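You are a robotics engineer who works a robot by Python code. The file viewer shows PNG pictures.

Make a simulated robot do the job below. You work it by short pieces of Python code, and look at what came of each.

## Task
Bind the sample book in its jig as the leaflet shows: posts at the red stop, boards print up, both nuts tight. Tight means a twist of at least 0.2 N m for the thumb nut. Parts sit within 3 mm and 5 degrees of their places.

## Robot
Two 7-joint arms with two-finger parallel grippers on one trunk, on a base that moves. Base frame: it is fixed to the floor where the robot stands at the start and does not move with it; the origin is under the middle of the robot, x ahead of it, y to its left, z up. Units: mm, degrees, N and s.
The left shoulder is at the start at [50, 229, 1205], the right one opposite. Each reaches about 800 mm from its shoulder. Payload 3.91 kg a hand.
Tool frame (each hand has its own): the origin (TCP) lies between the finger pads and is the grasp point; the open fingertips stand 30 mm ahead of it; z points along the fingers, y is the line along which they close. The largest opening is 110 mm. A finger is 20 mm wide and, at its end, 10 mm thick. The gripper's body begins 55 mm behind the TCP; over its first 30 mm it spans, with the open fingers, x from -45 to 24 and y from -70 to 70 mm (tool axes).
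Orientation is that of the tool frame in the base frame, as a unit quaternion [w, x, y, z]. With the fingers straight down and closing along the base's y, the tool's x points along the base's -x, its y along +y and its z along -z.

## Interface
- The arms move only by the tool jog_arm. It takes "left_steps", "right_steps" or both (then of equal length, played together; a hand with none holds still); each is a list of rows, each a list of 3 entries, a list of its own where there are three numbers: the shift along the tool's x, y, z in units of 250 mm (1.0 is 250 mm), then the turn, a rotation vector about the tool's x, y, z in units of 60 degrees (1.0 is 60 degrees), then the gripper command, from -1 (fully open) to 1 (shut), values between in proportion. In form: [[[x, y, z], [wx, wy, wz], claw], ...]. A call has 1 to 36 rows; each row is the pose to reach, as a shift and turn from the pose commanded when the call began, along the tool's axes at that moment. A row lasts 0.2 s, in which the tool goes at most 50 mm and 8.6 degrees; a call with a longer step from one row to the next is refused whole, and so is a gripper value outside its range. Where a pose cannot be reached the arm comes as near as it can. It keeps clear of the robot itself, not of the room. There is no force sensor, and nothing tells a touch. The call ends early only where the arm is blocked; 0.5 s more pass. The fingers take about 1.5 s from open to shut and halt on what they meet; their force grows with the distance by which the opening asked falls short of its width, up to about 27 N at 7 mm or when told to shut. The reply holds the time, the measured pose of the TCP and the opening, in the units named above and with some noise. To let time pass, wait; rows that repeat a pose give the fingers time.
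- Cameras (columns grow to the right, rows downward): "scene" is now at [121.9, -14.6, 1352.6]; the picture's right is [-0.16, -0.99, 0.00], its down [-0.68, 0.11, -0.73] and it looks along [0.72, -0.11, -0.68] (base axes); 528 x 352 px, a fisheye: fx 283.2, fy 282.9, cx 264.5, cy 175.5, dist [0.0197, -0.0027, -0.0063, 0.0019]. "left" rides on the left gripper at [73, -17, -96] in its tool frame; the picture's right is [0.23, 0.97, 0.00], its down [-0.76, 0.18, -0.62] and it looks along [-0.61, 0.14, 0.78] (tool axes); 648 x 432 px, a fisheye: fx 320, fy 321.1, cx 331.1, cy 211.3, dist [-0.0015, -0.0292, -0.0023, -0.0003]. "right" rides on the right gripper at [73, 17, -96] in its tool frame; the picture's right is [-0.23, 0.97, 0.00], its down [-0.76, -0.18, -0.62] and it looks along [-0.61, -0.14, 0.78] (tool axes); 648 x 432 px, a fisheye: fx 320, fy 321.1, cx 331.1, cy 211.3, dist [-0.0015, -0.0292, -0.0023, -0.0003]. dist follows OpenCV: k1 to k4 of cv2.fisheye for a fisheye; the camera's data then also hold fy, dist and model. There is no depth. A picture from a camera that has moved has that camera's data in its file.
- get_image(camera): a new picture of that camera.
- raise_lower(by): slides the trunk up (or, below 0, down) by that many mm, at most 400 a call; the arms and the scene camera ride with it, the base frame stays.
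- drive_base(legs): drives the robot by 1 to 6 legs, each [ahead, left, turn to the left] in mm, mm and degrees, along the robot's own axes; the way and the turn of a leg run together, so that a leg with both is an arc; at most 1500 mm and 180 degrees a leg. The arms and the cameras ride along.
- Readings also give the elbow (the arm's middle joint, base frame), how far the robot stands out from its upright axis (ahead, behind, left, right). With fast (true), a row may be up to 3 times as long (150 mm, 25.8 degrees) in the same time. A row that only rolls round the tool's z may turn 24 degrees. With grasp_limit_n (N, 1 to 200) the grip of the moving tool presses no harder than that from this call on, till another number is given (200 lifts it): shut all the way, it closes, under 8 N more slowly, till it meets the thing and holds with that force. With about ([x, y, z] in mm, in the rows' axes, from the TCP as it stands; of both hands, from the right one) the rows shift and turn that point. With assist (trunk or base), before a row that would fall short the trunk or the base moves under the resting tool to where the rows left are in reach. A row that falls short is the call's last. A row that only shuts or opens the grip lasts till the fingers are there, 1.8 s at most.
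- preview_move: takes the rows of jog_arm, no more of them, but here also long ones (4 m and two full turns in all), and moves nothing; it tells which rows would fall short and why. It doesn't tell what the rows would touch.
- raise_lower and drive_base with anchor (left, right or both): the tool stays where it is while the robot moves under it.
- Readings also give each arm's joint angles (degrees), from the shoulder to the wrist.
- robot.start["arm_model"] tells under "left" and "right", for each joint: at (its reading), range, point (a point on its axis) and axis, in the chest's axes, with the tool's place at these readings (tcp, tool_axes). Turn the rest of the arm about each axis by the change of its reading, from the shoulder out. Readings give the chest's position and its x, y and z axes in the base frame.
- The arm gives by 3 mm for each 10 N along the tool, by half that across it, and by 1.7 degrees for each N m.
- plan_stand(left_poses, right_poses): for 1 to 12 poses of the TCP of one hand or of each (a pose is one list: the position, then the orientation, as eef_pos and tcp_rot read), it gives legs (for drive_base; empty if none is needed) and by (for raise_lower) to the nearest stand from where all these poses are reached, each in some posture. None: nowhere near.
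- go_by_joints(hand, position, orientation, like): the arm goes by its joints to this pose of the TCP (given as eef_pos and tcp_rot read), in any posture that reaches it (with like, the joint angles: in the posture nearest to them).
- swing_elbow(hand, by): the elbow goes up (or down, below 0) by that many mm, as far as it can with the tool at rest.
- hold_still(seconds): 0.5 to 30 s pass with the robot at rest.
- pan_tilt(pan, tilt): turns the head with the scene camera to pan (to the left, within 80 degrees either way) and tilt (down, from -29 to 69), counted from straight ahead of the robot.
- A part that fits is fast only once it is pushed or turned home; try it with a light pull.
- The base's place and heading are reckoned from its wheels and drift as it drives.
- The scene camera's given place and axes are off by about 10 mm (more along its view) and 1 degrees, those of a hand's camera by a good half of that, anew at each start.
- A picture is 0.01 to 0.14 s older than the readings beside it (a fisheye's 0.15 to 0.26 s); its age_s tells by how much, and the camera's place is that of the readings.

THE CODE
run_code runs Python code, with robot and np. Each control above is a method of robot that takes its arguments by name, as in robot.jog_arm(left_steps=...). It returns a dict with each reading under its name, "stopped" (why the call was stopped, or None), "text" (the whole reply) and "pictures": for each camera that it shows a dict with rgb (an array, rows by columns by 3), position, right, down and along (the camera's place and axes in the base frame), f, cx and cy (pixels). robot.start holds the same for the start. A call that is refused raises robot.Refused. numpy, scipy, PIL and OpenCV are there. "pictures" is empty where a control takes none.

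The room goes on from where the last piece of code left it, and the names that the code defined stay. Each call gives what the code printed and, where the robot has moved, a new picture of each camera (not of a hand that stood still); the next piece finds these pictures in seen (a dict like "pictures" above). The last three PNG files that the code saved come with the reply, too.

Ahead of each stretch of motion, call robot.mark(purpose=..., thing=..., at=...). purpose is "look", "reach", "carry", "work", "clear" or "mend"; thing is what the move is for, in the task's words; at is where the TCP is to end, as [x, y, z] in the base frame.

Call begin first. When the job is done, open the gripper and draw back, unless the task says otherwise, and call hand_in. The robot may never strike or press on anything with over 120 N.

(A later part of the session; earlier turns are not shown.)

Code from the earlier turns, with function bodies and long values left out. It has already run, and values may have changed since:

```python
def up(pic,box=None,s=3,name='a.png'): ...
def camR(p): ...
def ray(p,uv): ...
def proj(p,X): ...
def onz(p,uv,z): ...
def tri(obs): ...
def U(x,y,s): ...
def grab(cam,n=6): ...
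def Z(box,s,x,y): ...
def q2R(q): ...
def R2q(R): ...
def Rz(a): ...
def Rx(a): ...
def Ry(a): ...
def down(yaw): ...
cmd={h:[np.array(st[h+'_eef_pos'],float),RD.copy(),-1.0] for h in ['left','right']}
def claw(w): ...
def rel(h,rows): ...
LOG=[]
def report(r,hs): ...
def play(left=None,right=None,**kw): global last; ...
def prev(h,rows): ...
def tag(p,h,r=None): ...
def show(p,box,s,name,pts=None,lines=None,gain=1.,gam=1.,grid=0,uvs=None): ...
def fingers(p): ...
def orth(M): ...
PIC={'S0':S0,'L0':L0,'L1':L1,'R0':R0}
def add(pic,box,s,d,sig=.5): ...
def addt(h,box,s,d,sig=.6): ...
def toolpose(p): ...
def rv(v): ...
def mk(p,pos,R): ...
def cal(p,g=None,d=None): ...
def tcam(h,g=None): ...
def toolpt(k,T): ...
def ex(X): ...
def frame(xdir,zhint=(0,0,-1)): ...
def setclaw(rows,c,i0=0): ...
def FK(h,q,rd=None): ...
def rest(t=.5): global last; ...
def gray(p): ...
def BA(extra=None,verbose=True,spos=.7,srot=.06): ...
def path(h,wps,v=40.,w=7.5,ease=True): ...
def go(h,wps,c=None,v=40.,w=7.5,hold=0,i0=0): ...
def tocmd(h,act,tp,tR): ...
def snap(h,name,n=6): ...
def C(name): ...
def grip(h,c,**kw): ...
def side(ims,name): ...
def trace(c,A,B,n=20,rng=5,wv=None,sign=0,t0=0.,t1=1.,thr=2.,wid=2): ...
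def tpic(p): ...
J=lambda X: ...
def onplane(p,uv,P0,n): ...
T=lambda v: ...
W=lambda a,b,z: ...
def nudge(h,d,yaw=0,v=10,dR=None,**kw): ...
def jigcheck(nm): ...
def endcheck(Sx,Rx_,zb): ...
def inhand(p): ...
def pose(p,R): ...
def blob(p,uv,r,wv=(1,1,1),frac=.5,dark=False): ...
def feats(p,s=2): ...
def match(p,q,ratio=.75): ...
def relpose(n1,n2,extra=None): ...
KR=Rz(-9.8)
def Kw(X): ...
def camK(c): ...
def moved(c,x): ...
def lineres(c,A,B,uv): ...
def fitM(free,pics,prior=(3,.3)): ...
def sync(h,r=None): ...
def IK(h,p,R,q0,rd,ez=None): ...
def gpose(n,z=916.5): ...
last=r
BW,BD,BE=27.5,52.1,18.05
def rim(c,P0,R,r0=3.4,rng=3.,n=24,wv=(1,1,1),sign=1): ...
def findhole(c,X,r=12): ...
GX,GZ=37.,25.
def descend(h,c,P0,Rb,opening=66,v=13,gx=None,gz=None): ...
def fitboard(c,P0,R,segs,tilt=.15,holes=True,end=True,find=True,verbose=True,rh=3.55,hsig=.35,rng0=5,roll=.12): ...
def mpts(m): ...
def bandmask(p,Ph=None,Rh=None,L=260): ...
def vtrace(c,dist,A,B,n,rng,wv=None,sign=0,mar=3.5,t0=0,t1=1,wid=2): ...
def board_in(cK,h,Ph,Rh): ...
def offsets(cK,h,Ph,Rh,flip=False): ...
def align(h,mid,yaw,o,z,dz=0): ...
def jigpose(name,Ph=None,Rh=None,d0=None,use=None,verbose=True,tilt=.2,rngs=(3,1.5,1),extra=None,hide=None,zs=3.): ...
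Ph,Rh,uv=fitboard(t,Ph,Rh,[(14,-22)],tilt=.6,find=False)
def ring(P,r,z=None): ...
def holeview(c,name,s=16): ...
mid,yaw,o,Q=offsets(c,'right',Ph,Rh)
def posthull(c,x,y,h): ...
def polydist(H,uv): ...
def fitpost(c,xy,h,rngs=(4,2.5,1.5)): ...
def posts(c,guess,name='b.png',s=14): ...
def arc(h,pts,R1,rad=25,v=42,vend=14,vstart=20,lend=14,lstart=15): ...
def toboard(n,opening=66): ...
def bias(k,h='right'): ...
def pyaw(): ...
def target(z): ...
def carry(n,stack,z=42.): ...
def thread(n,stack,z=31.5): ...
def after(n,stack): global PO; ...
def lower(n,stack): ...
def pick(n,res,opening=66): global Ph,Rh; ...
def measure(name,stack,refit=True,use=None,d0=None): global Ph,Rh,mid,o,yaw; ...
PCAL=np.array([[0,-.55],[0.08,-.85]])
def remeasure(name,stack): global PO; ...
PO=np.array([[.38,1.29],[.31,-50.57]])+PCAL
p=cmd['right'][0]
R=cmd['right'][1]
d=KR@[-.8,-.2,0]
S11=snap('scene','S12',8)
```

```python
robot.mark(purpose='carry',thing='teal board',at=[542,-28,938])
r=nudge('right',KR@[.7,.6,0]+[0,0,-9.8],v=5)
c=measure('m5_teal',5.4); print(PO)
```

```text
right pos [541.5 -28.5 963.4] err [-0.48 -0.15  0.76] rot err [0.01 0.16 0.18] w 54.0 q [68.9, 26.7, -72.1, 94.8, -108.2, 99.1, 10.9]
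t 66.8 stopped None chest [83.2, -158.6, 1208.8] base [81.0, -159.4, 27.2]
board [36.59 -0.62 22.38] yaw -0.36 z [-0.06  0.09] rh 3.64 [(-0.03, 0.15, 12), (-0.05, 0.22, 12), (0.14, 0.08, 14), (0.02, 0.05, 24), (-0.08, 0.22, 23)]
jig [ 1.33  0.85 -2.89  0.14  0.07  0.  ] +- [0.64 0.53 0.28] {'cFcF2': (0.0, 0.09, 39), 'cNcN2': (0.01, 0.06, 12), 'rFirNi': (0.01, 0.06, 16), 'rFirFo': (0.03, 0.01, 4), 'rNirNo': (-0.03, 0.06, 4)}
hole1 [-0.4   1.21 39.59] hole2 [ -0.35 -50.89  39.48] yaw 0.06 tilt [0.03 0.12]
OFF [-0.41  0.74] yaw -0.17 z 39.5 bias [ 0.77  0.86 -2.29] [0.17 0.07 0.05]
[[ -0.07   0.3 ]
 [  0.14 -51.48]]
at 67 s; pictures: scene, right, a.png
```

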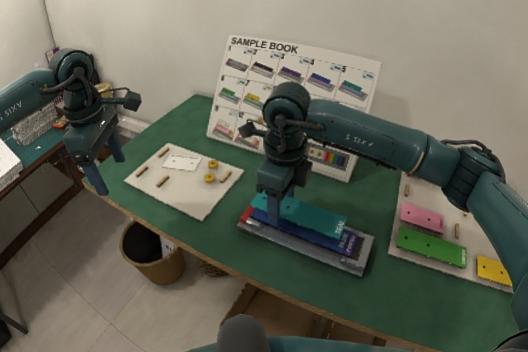

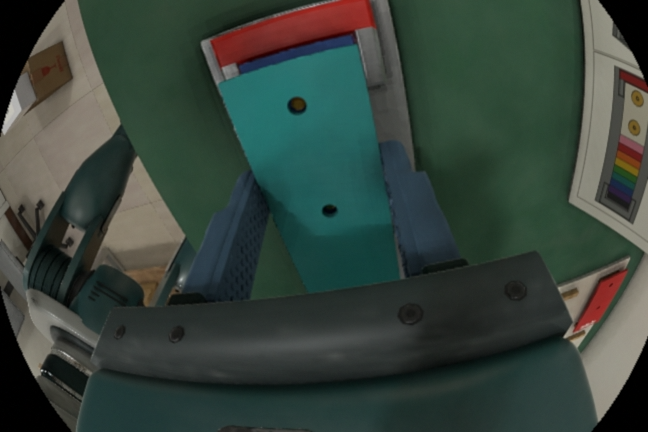

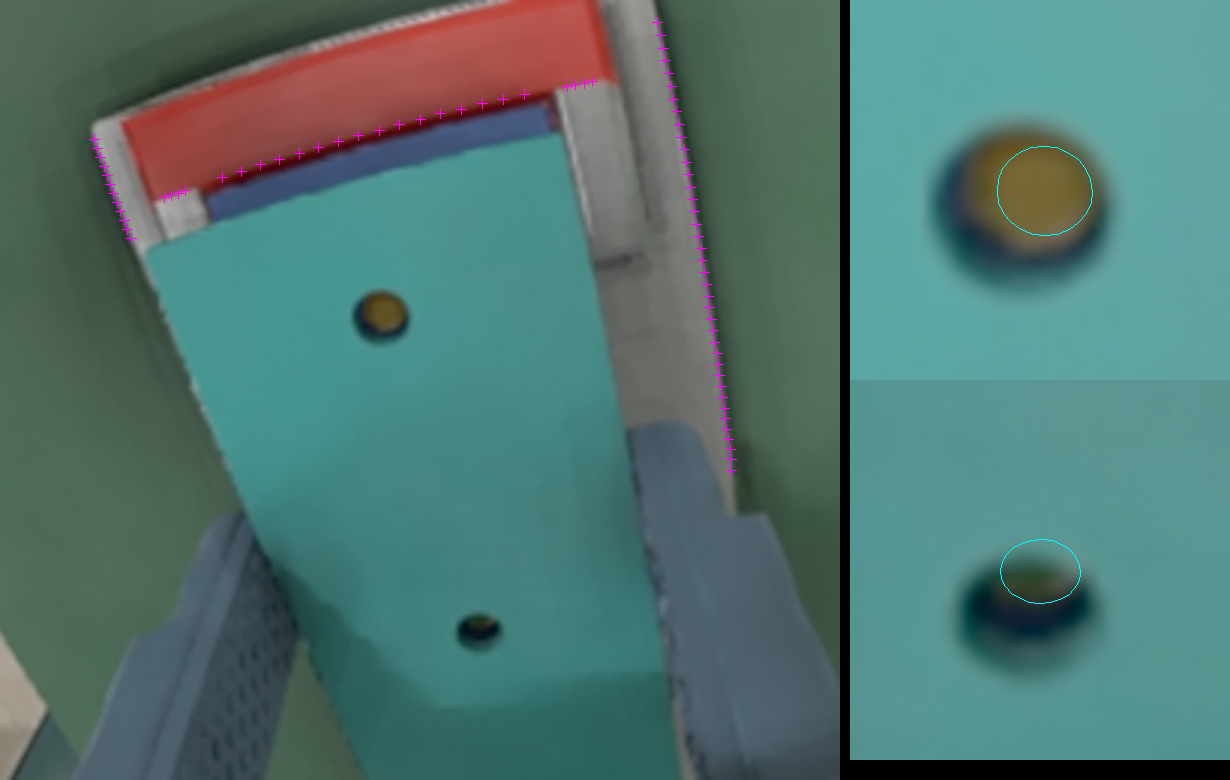

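```python
PO=PO+[-.4,.15]
p=cmd['right'][0]+KR@[0,-.6,0]; R=cmd['right'][1]
r=play(right=go('right',[(p+[0,0,-2],R,3),(p+[0,0,-16],R,8)]))
c=remeasure('m6_teal',5.4)
```

```text
right pos [543.1 -29.6 945.2] err [ 1.22 -0.66 -1.44] rot err [0.01 0.16 0.18] w 54.0 q [67.4, 27.0, -73.1, 94.3, -109.6, 97.3, 10.3]
t 68.1 stopped None chest [83.2, -158.6, 1208.8] base [81.0, -159.4, 27.2]
jig [ 0.47  0.13 -1.38  0.05  0.08 -0.15] +- [0.58 0.44 0.27] {'cFcF2': (0.01, 0.11, 36), 'cNcN2': (-0.0, 0.15, 40), 'rFirNi': (0.01, 0.07, 16), 'rFirFo': (0.02, 0.02, 4), 'rNirNo': (-0.05, 0.05, 4)}
hole1 [ 0.29 -0.49 22.9 ] hole2 [  0.29 -52.59  22.96] yaw 0.01 tilt [-0.08 -0.07]
OFF [ 0.65 -1.1 ] yaw -0.22 z 22.9 bias [ 1.47 -0.16 -2.86] [-0.01  0.17  0.  ]
post [0.05 0.34] grow -0.10 res 0.09 n 35
post [  0.16 -51.28] grow -0.00 res 0.24 n 36
posts [  0.05  -0.21   0.24 -52.13] REL [ 0.15 -0.37] yaw -0.19
at 68 s; pictures: scene, right, a.png, b.png
```

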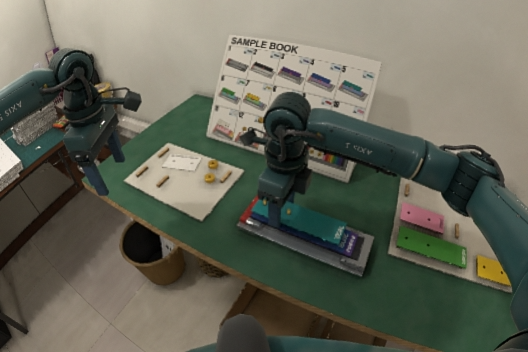

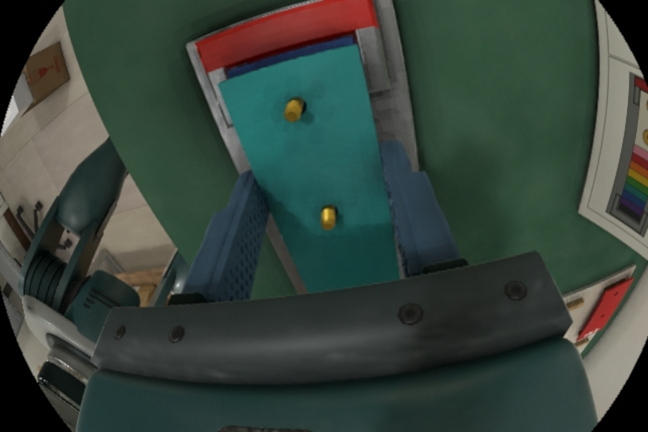

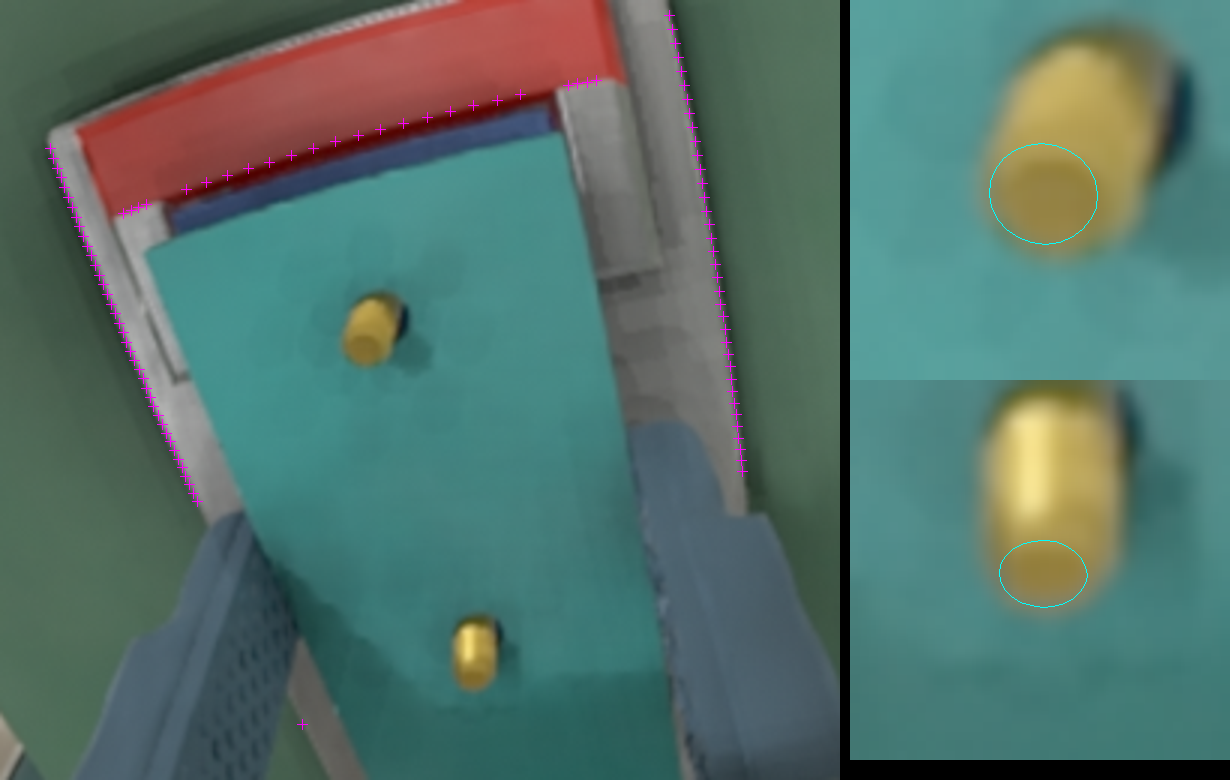

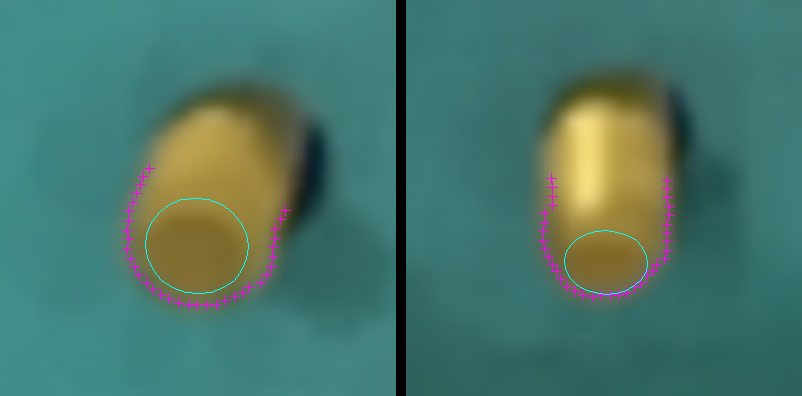

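```python
lower('teal',5.4)
S11=snap('scene','S13',8); show(S11,(225,170,385,290),6,'c.png',gam=.7)
```

```text
right pos [541.3 -28.6 939. ] err [-0.53  0.11 -0.63] rot err [0.01 0.16 0.18] w 54.0 q [66.8, 26.8, -73.5, 93.8, -110.2, 96.6, 10.1]
t 69.2 stopped None chest [83.2, -158.5, 1208.8] base [81.0, -159.4, 27.2]
jig [ 2.37  0.13 -2.44  0.05  0.07 -0.25] +- [0.56 0.4  0.26] {'cFcF2': (-0.01, 0.11, 34), 'cNcN2': (-0.03, 0.15, 40), 'rFirFo': (0.01, 0.03, 4), 'rNirNo': (0.01, 0.02, 4)}
hole1 [ 0.17  0.2  15.61] hole2 [  0.14 -51.9   15.73] yaw -0.03 tilt [ 0.01 -0.13]
OFF [0.01 0.32] yaw -0.24 z 15.7 bias [ 1.38  0.33 -3.1 ] [-0.07  0.08 -0.04]
right pos [541.4 -28.9 939.1] err [-0.43 -0.19 -0.53] rot err [0.01 0.16 0.18] w 65.8 q [66.8, 26.9, -73.5, 93.9, -110.2, 96.6, 10.0]
t 69.8 stopped None chest [83.2, -158.6, 1208.8] base [81.0, -159.4, 27.2]
jig [ 2.23  0.26 -2.71  0.09  0.07 -0.2 ] +- [0.56 0.39 0.26] {'cFcF2': (-0.02, 0.08, 27), 'cNcN2': (0.02, 0.19, 46), 'rFirFo': (0.02, 0.01, 4), 'rNirNo': (0.02, 0.01, 4)}
board [ 0.18 -0.23  8.31] yaw 89.98 z [0.   0.17] rh 3.55 [(-0.03, 0.03, 3), (0.02, 0.02, 5), (0.02, 0.03, 3), (-0.02, 0.1, 5), (-0.0, 0.04, 14)]
post [-0.    0.32] grow -0.14 res 0.13 n 35
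post [  0.01 -51.48] grow -0.06 res 0.11 n 36
posts [[ -0.    -0.23]
 [  0.09 -52.33]]
at 70 s; pictures: scene, right, b.png, a.png, c.png
```

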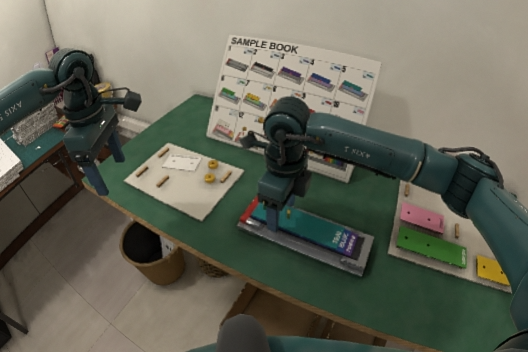

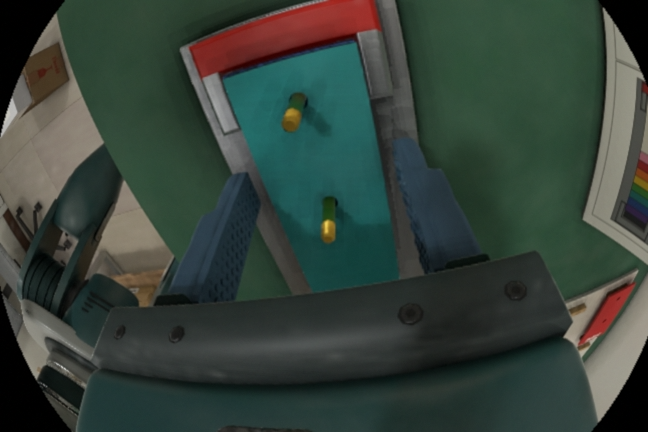

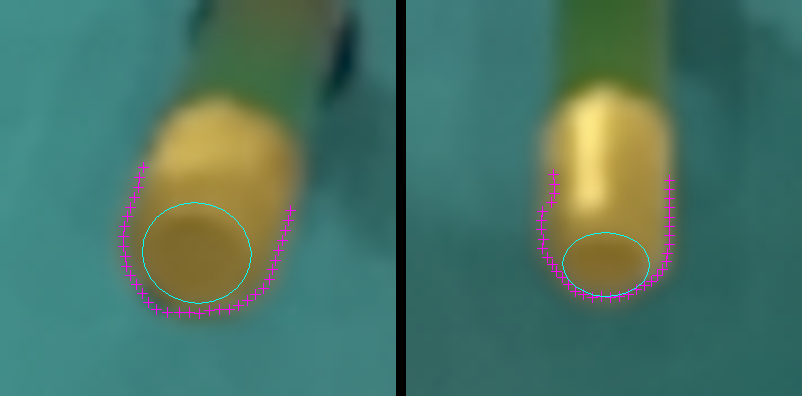

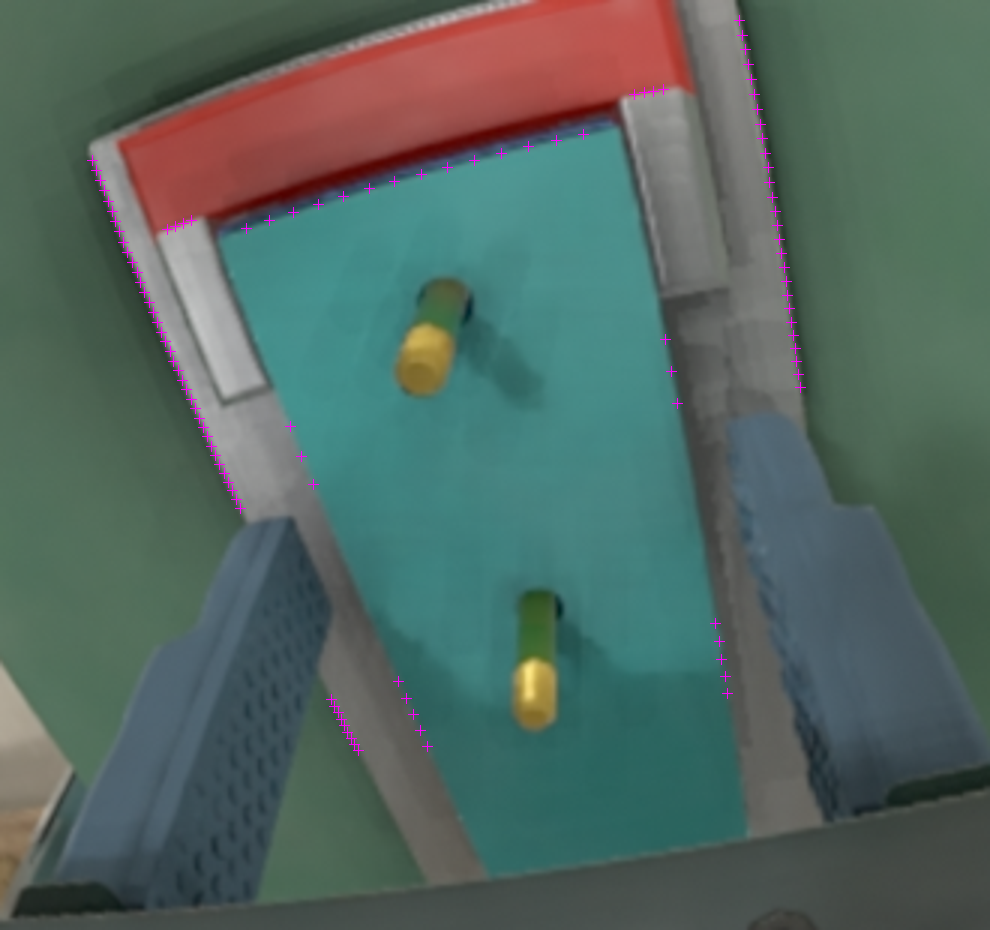

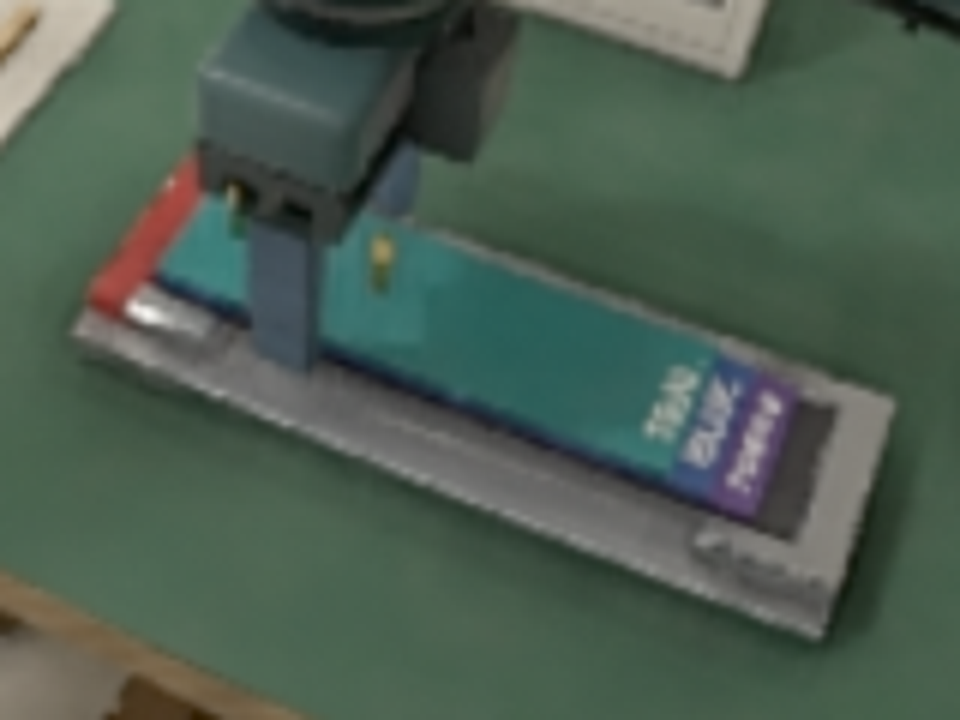

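```python
PO=PO-PCAL; PCAL=np.array([[0,-.4],[0.05,-.7]]); PO=PO+PCAL
def pick(n,res,opening=66):
    global Ph,Rh
    c,P0,Rb=res
    descend('right',c,P0+Rb[:,1]*1.2,Rb,opening,v=15,gz=26.6)
    t=tpic(snap('right','g_'+n,4)); fre=[(14,-22)]+([(-62,-85)] if n not in ('pink','red') else [(-62,-78)])
    Ph,Rh,uv=fitboard(t,(GX,0,GZ),np.eye(3),fre,tilt=.4)
    if not(23.3<Ph[2]<28.0) or abs(Ph[1])>3.5:
        show(t,(150,0,480,310),3,'a.png',uvs=uv,gam=.7); print('NOT CLOSED'); return False
    return close(n)
def close(n):
    global Ph,Rh
    grip('right',1.)
    t=tpic(snap('right','c_'+n,6)); Ph,Rh,uv=fitboard(t,Ph,np.eye(3),[(14,-22)],tilt=.4)
    show(t,(150,0,480,310),2,'c.png',uvs=uv,gam=.7); return 52<last['right_width']<56 and Ph[2]<27.8
def thread(n,stack,z=24.5):
    global PO
    d=PO.mean(0)-mid[:2]; dz=z-mid[2]
    p=cmd['right'][0]+KR@[d[0],d[1],0]*.85; R=Rz(-(yaw-pyaw())*.7)@cmd['right'][1]
    play(right=go('right',[(p+[0,0,-2],R,3),(p+[0,0,dz],R,8)]))
    c=measure('t_'+n+str(len(LOG)),stack,refit=False)
    if mid[2]<z+2.0:
        PO=posts(c,PO-PCAL,None)+PCAL; print('REL',mid[:2]-PO.mean(0)); return True
    print('CAUGHT'); return False
HZ=893.; BIAS=[np.array([1.0,.1,-2.1]),-.1]
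res=toboard('green',65)
```

```text
right pos [ 560.7 -331.4  955. ] err [-1.11 -0.21  2.  ] rot err [-0.01 -0.16 -0.3 ] w 64.7 q [53.9, 83.8, -65.0, 121.1, -99.0, 82.5, -17.6]
t 72.7 stopped None chest [83.2, -158.6, 1208.8] base [81.0, -159.4, 27.2]
board [ 566.56 -294.36  893.4 ] yaw 82.00 z [ 0.02 -0.05] rh 3.55 [(0.06, 0.06, 13), (0.16, 0.04, 3), (-0.02, 0.07, 13), (0.01, 0.08, 3), (0.16, 0.22, 14), (0.01, 0.08, 24), (-0.04, 0.15, 24)]
in tool [37.46  0.2  61.62]
at 73 s; pictures: scene, right, a.png
```

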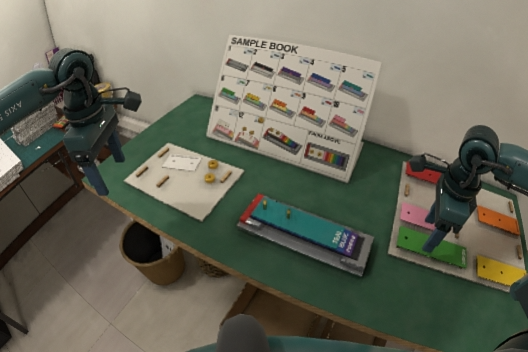

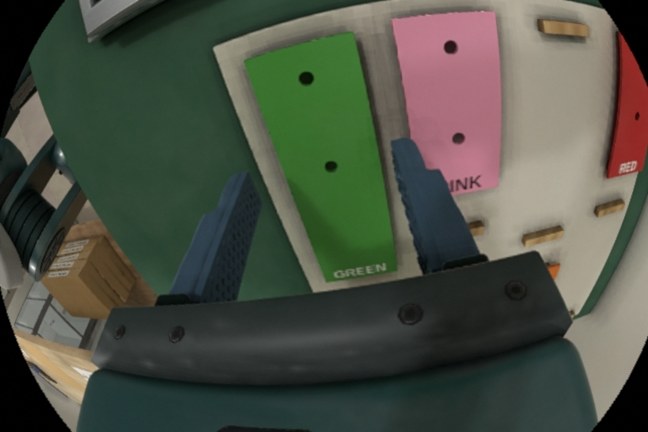

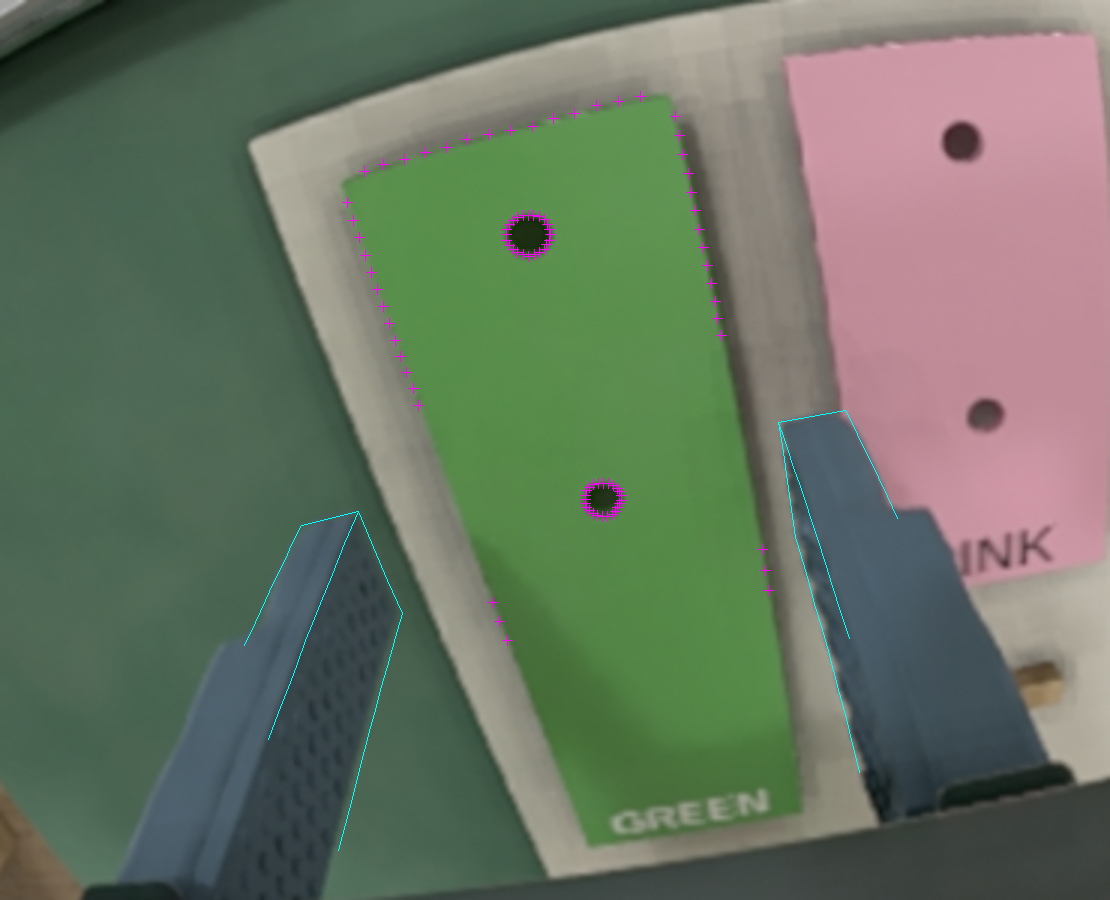

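```python
if pick('green',res,64.7): c=carry('green',8.4,z=41.)
```

```text
right pos [ 563.8 -331.8  919.1] err [ 0.09 -0.85  1.09] rot err [-0.01 -0.16  0.02] w 64.7 q [50.3, 82.0, -67.5, 118.8, -103.1, 77.7, -18.0]
t 74.0 stopped None chest [83.2, -158.5, 1208.8] base [81.0, -159.4, 27.2]
board [38.16 -0.29 23.07] yaw 0.25 z [0.09 0.04] rh 3.68 [(0.05, 0.03, 12), (0.02, 0.05, 7), (0.02, 0.08, 12), (-0.09, 0.07, 7), (0.19, 0.22, 14), (-0.01, 0.06, 24), (0.01, 0.06, 24)]
NOT CLOSED
at 74 s; pictures: scene, right, a.png
```

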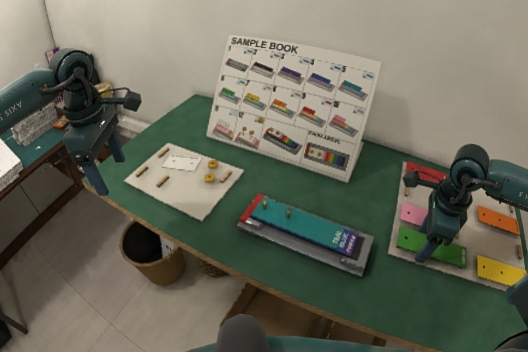

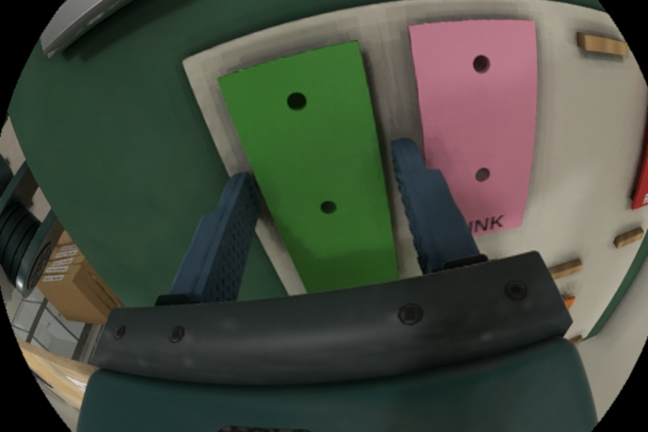

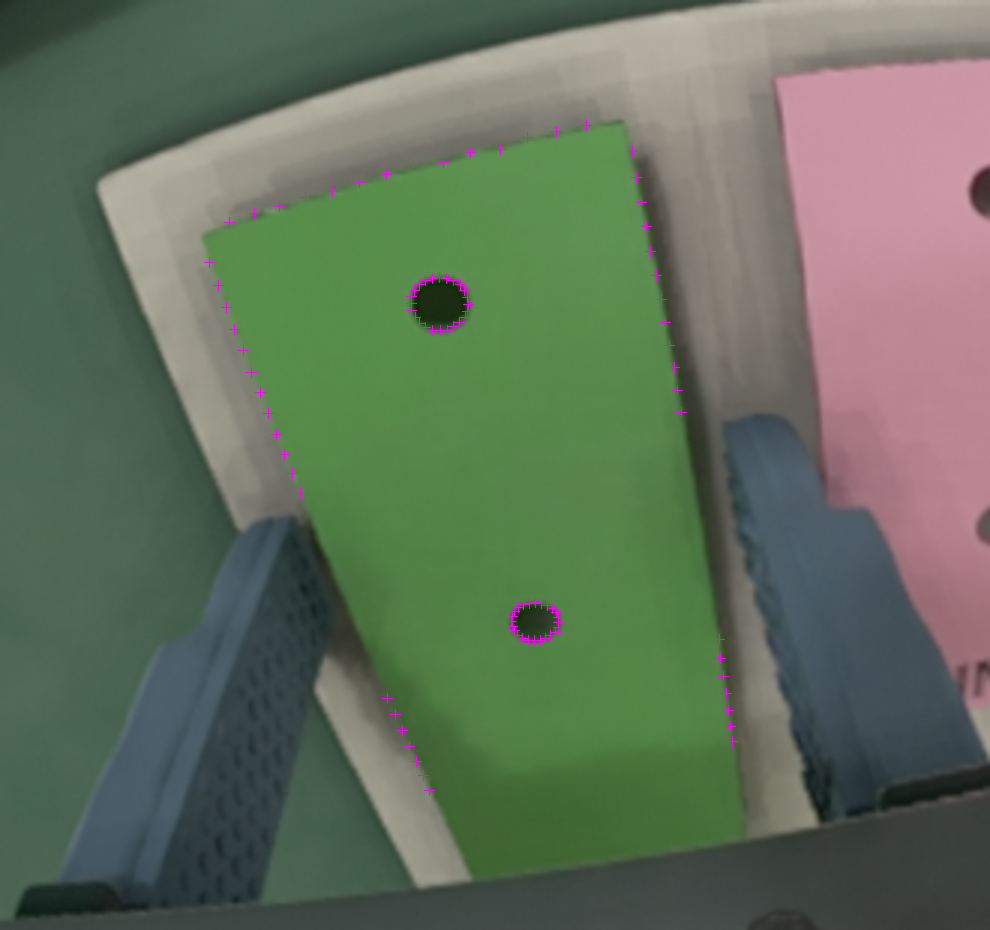

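```python
def close(n,dz=0):
    global Ph,Rh
    if dz:
        p,R,c0=cmd['right']; p=p+[0,0,dz]; play(right=[(p,R,c0),(p,R,1.),(p,R,1.)])
    else: grip('right',1.)
    t=tpic(snap('right','c_'+n,6)); Ph,Rh,uv=fitboard(t,Ph,np.eye(3),[(14,-22)],tilt=.4)
    show(t,(150,0,480,310),2,'c.png',uvs=uv,gam=.7); return 52<last['right_width']<56 and Ph[2]<27.8
if close('green',2.6): c=carry('green',8.4,z=41.)
```

```text
right pos [ 563.2 -330.9  920.9] err [-0.51  0.05  0.29] rot err [-0.08  0.09  0.02] w 53.5 q [50.6, 82.0, -67.1, 118.8, -102.5, 78.5, -18.2]
t 75.0 stopped None chest [83.2, -158.6, 1208.8] base [81.0, -159.4, 27.2]
board [37.19 -0.36 25.94] yaw 0.06 z [-0.03  0.02] rh 3.67 [(0.03, 0.05, 12), (-0.02, 0.08, 12), (0.2, 0.25, 14), (-0.01, 0.06, 24), (0.01, 0.07, 24)]
right pos [541.3 -28.2 966.5] err [-0.65  1.21 -1.03] rot err [ 0.31 -0.19  0.34] w 53.5 q [71.3, 27.6, -74.7, 95.4, -106.2, 97.4, 11.0]
t 78.2 stopped None chest [83.7, -159.4, 1208.2] base [81.0, -159.4, 27.2]
board [37.25 -0.42 25.89] yaw 0.01 z [0.02 0.  ] rh 3.64 [(-0.04, 0.08, 12), (0.1, 0.11, 14), (0.04, 0.07, 24), (-0.04, 0.09, 24)]
jig [ 2.1  -0.84 -2.29  0.11  0.07 -0.13] +- [0.65 0.54 0.29] {'cFcF2': (0.01, 0.08, 37), 'cNcN2': (0.02, 0.11, 14), 'rFirNi': (0.03, 0.07, 16), 'rFirFo': (0.03, 0.04, 4), 'rNirNo': (-0.02, 0.04, 4)}
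hole1 [-0.12  0.53 39.95] hole2 [  0.17 -51.57  39.58] yaw 0.32 tilt [0.25 0.41]
OFF [-0.    0.61] yaw 0.26 z 39.8 bias [ 0.97  0.47 -3.43] [ 0.38 -0.25  0.11]
at 78 s; pictures: scene, right, c.png, a.png
```

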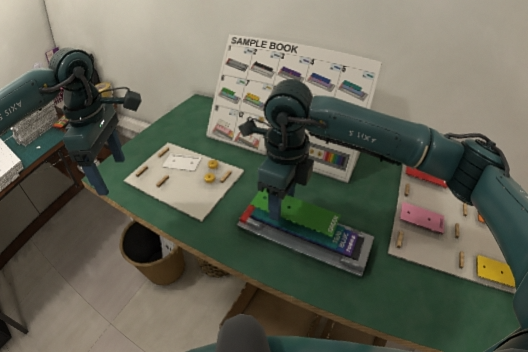

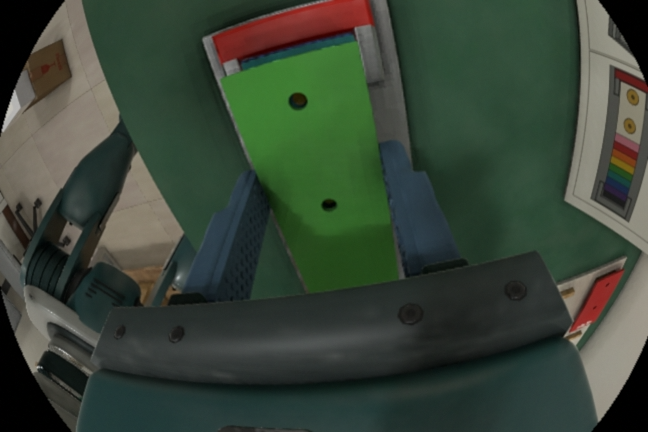

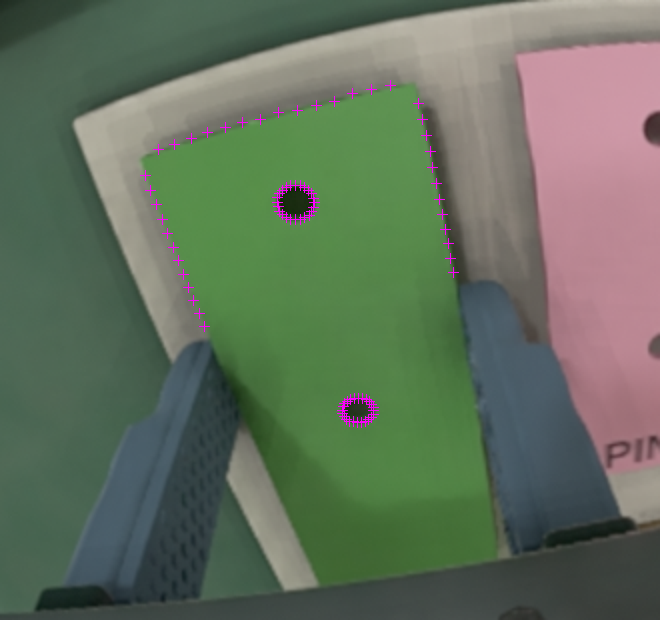

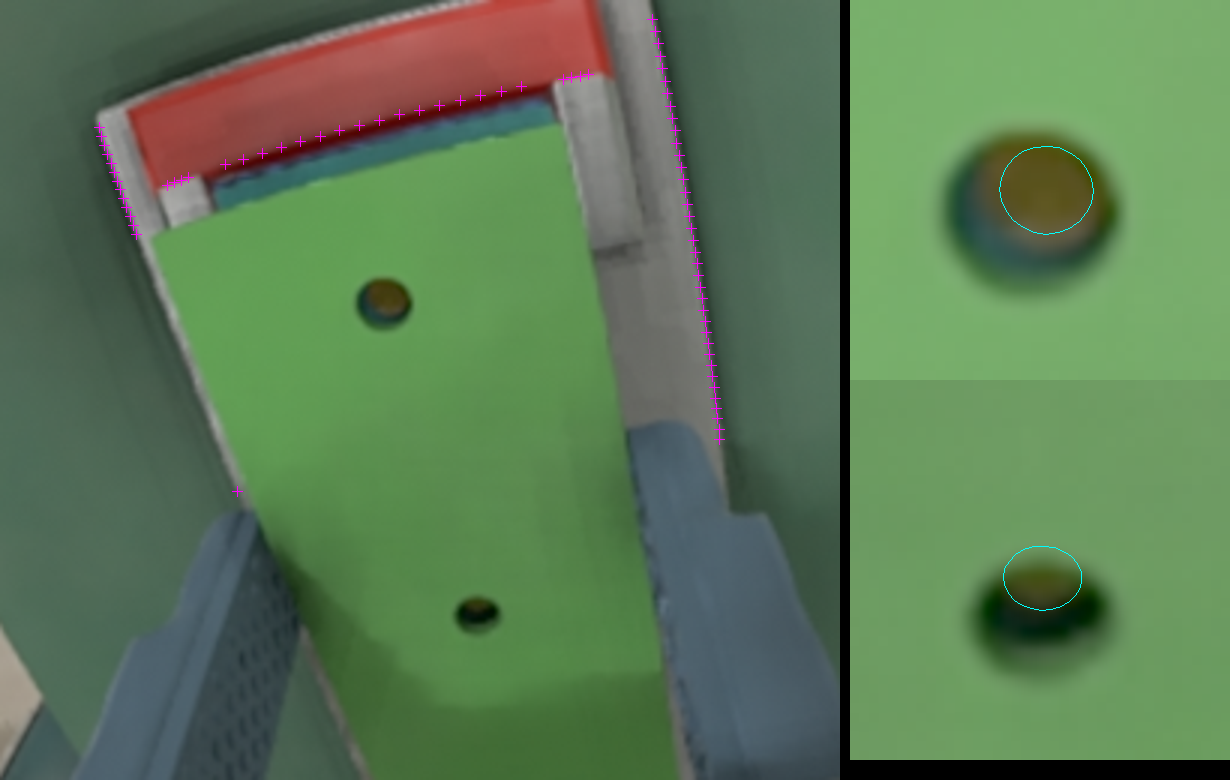

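```python
if thread('green',8.4): lower('green',8.4)
```

```text
right pos [541.9 -29.9 955.5] err [0.03 0.03 3.24] rot err [ 0.65 -0.06 -0.05] w 53.5 q [70.1, 28.0, -75.2, 95.2, -107.1, 95.9, 11.0]
t 79.4 stopped None chest [83.4, -159.5, 1208.3] base [81.0, -159.3, 27.2]
jig [ 1.37  0.03 -3.47  0.02  0.08 -0.06] +- [0.61 0.49 0.28] {'cFcF2': (-0.02, 0.13, 38), 'cNcN2': (-0.01, 0.26, 41), 'rFirNi': (0.05, 0.05, 16), 'rFirFo': (0.08, 0.06, 4), 'rNirNo': (0.01, 0.03, 4)}
hole1 [ 0.28 -0.21 28.1 ] hole2 [  0.18 -52.3   27.45] yaw -0.11 tilt [-0.02  0.72]
OFF [ 0.2  -0.13] yaw -0.17 z 27.8 bias [ 1.2   0.11 -0.22] [ 0.69  0.02 -0.14]
CAUGHT
at 79 s; pictures: scene, right, a.png
```

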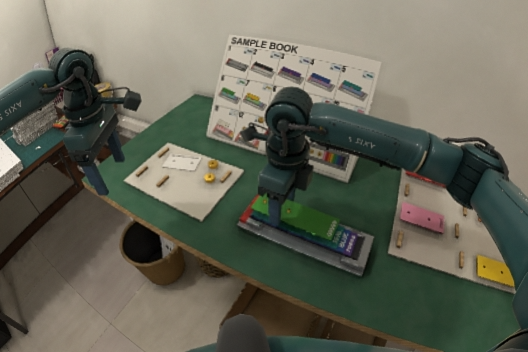

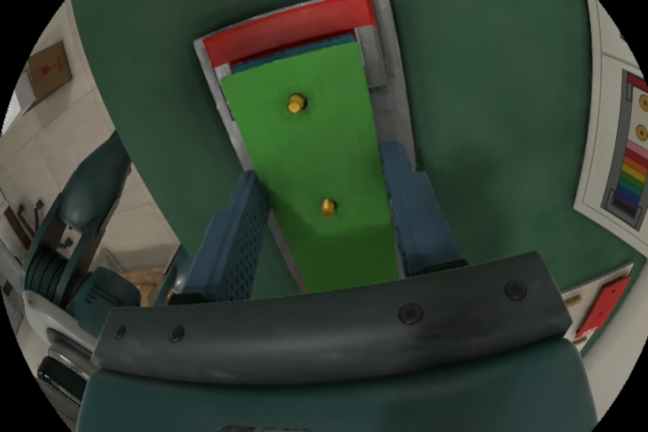

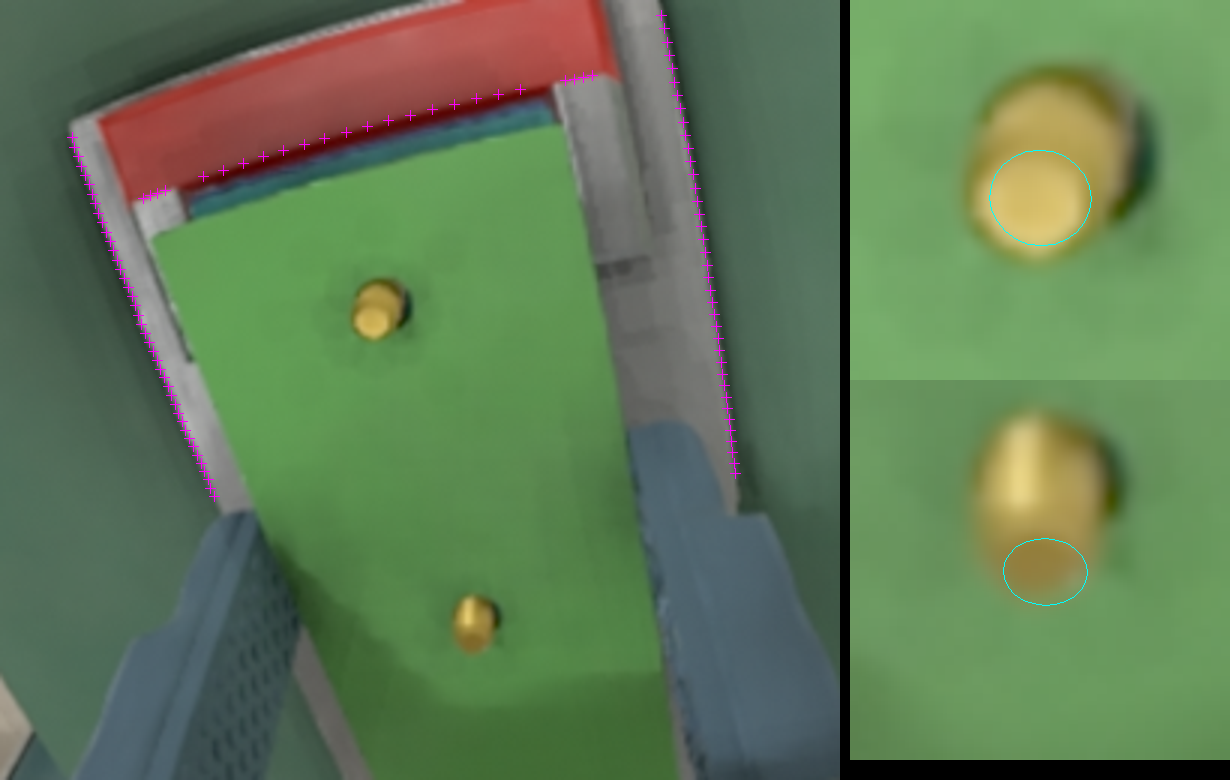

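```python
import inspect
c=measure('x_green1',8.4,refit=False)
ims=[]
mid_,yaw_,o_,Q=offsets(c,'right',Ph,Rh)
print(Q,o_)
for i,xy in enumerate(PO):
    X=np.array([*xy,31.]); u=proj(c,X)
    ims.append(show(c,(u[0]-22,u[1]-22,u[0]+22,u[1]+22),14,None,gam=.6))
side(ims,'b.png')
```

```text
jig [ 1.37  0.03 -3.47  0.02  0.08 -0.05] +- [0.61 0.49 0.28] {'cFcF2': (-0.02, 0.12, 38), 'cNcN2': (-0.0, 0.26, 41), 'rFirNi': (0.06, 0.05, 16), 'rFirFo': (0.1, 0.06, 4), 'rNirNo': (-0.0, 0.04, 4)}
hole1 [ 0.28 -0.21 28.1 ] hole2 [  0.18 -52.31  27.45] yaw -0.10 tilt [-0.02  0.72]
OFF [ 0.2  -0.13] yaw -0.17 z 27.8 bias [ 1.21  0.11 -0.22] [ 0.69  0.03 -0.13]
hole1 [ 0.28 -0.21 28.1 ] hole2 [  0.18 -52.31  27.45] yaw -0.10 tilt [-0.02  0.72]
[[ 0.    1.   -0.  ]
 [ 1.   -0.    0.01]
 [ 0.01 -0.   -1.  ]] [  0.64 -37.77  53.54]
at 79 s; pictures: a.png, b.png
```

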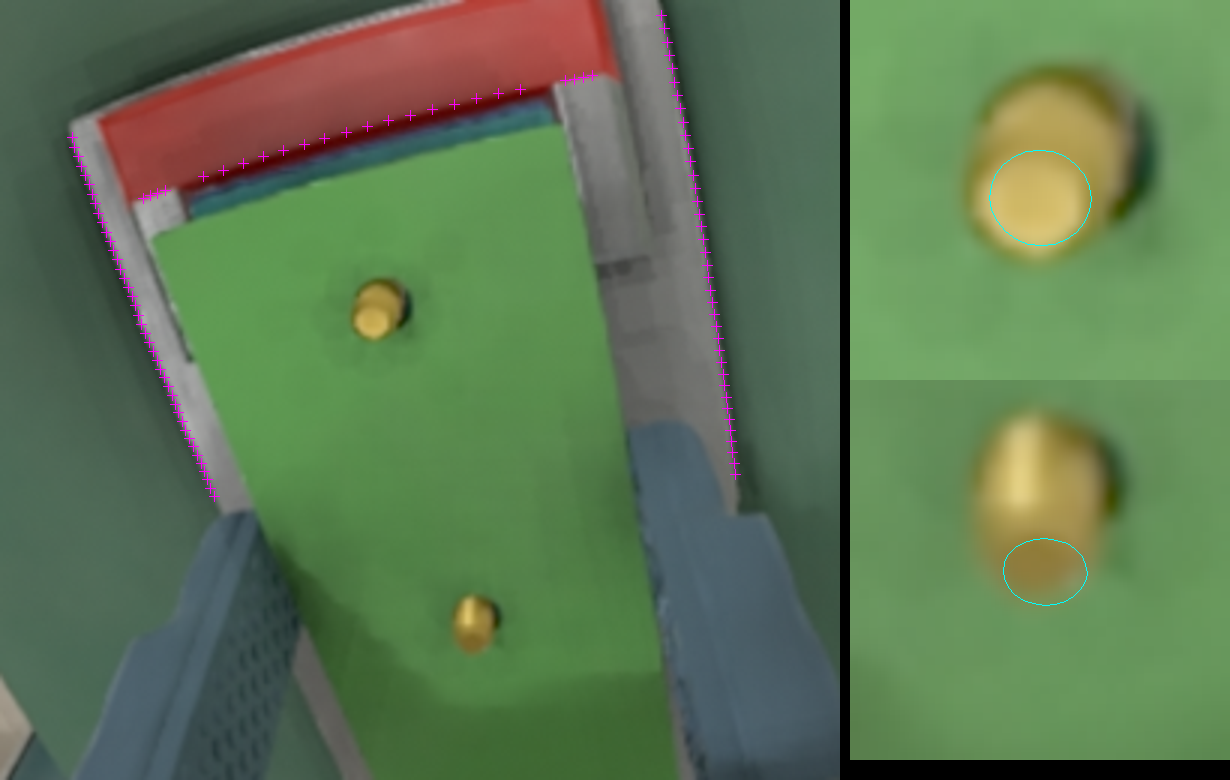

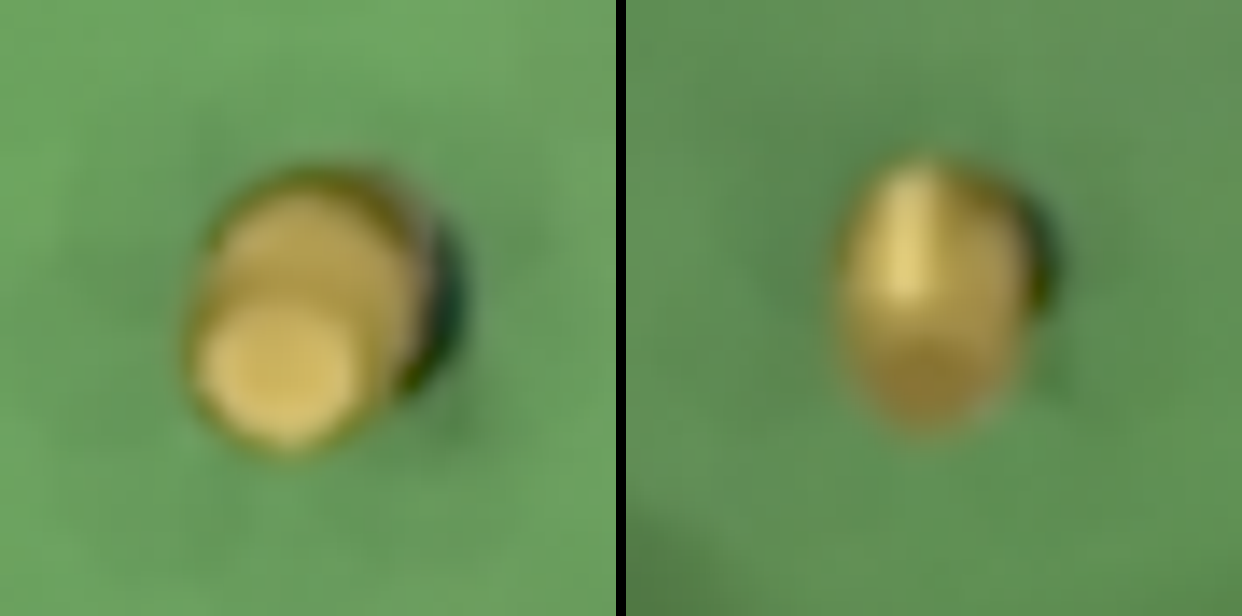

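```python
h1,Q,o_,Qt=board_in(c,'right',Ph,Rh); h2=h1-Q[:,0]*BD
ims=[]
for i,(xy,hh) in enumerate(zip(PO,(h1,h2))):
    X=np.array([*xy,31.]); u=proj(c,X)
    ims.append(show(c,(u[0]-22,u[1]-22,u[0]+22,u[1]+22),14,None,gam=.6,lines=[ring(hh,3.6),ring(np.array([*xy,hh[2]]),2.95),ring(np.array([*xy,35.1]),2.0)]))
side(ims,'b.png')
print(c['position'],BD)
for k in range(len(LOG)-22,len(LOG)):
    cm,r=LOG[k]; print(k,r.get('time'),np.round(cm['right'][0],1),np.round(np.array(r['right_eef_pos'])-cm['right'][0],1) if 'right_eef_pos' in r else list(r.keys()))
```

```text
[ 23.13  33.71 149.01] 52.1
28 48.5 [540.7 -30.8 956.5] [-0.6  0.2  0. ]
29 49.7 [540.9 -30.2 933. ] [-0.  -0.2  3.7]
30 50.6 [540.9 -30.2 933. ] [ 0.7  0.9 -1.2]
31 53.8 [ 717.9 -350.9  954. ] [ 1.9 -0.8 -0.2]
32 55.1 [ 715.8 -350.4  917.5] [-1.2  0.3  0.3]
33 56.2 [ 715.8 -350.4  917.5] [-1.3  0.4  0.3]
34 59.6 [542.5 -28.5 965.6] [ 0.2 -0.8  0.7]
35 60.7 [542.1 -27.6 954.8] [-0.4  0.6  1.1]
36 61.6 [542.4 -28.2 938.2] [-1.   1.  13.6]
37 62.5 [542.4 -28.2 953.2] [ 0.1 -0.2 -1.1]
38 63.2 [542.  -29.  955.4] [1.6 0.2 0.2]
39 64.3 [542.  -28.8 946.4] [0.2 2.  5.9]
40 65.6 [541.2 -28.8 972.4] [ 0.5  0.7 -0.2]
41 66.8 [542.  -28.4 962.6] [-0.5 -0.1  0.8]
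42 68.1 [541.9 -28.9 946.6] [ 1.2 -0.7 -1.4]
43 69.2 [541.8 -28.7 939.6] [-0.5  0.1 -0.6]
44 69.8 [541.8 -28.7 939.6] [-0.4 -0.2 -0.5]
45 72.7 [ 561.8 -331.2  953. ] [-1.1 -0.2  2. ]
46 74.0 [ 563.7 -331.   918. ] [ 0.1 -0.8  1.1]
47 75.0 [ 563.7 -331.   920.6] [-0.5  0.1  0.3]
48 78.2 [542.  -29.4 967.5] [-0.7  1.2 -1. ]
49 79.4 [541.9 -29.9 952.3] [0.  0.  3.2]
at 79 s; pictures: b.png
```

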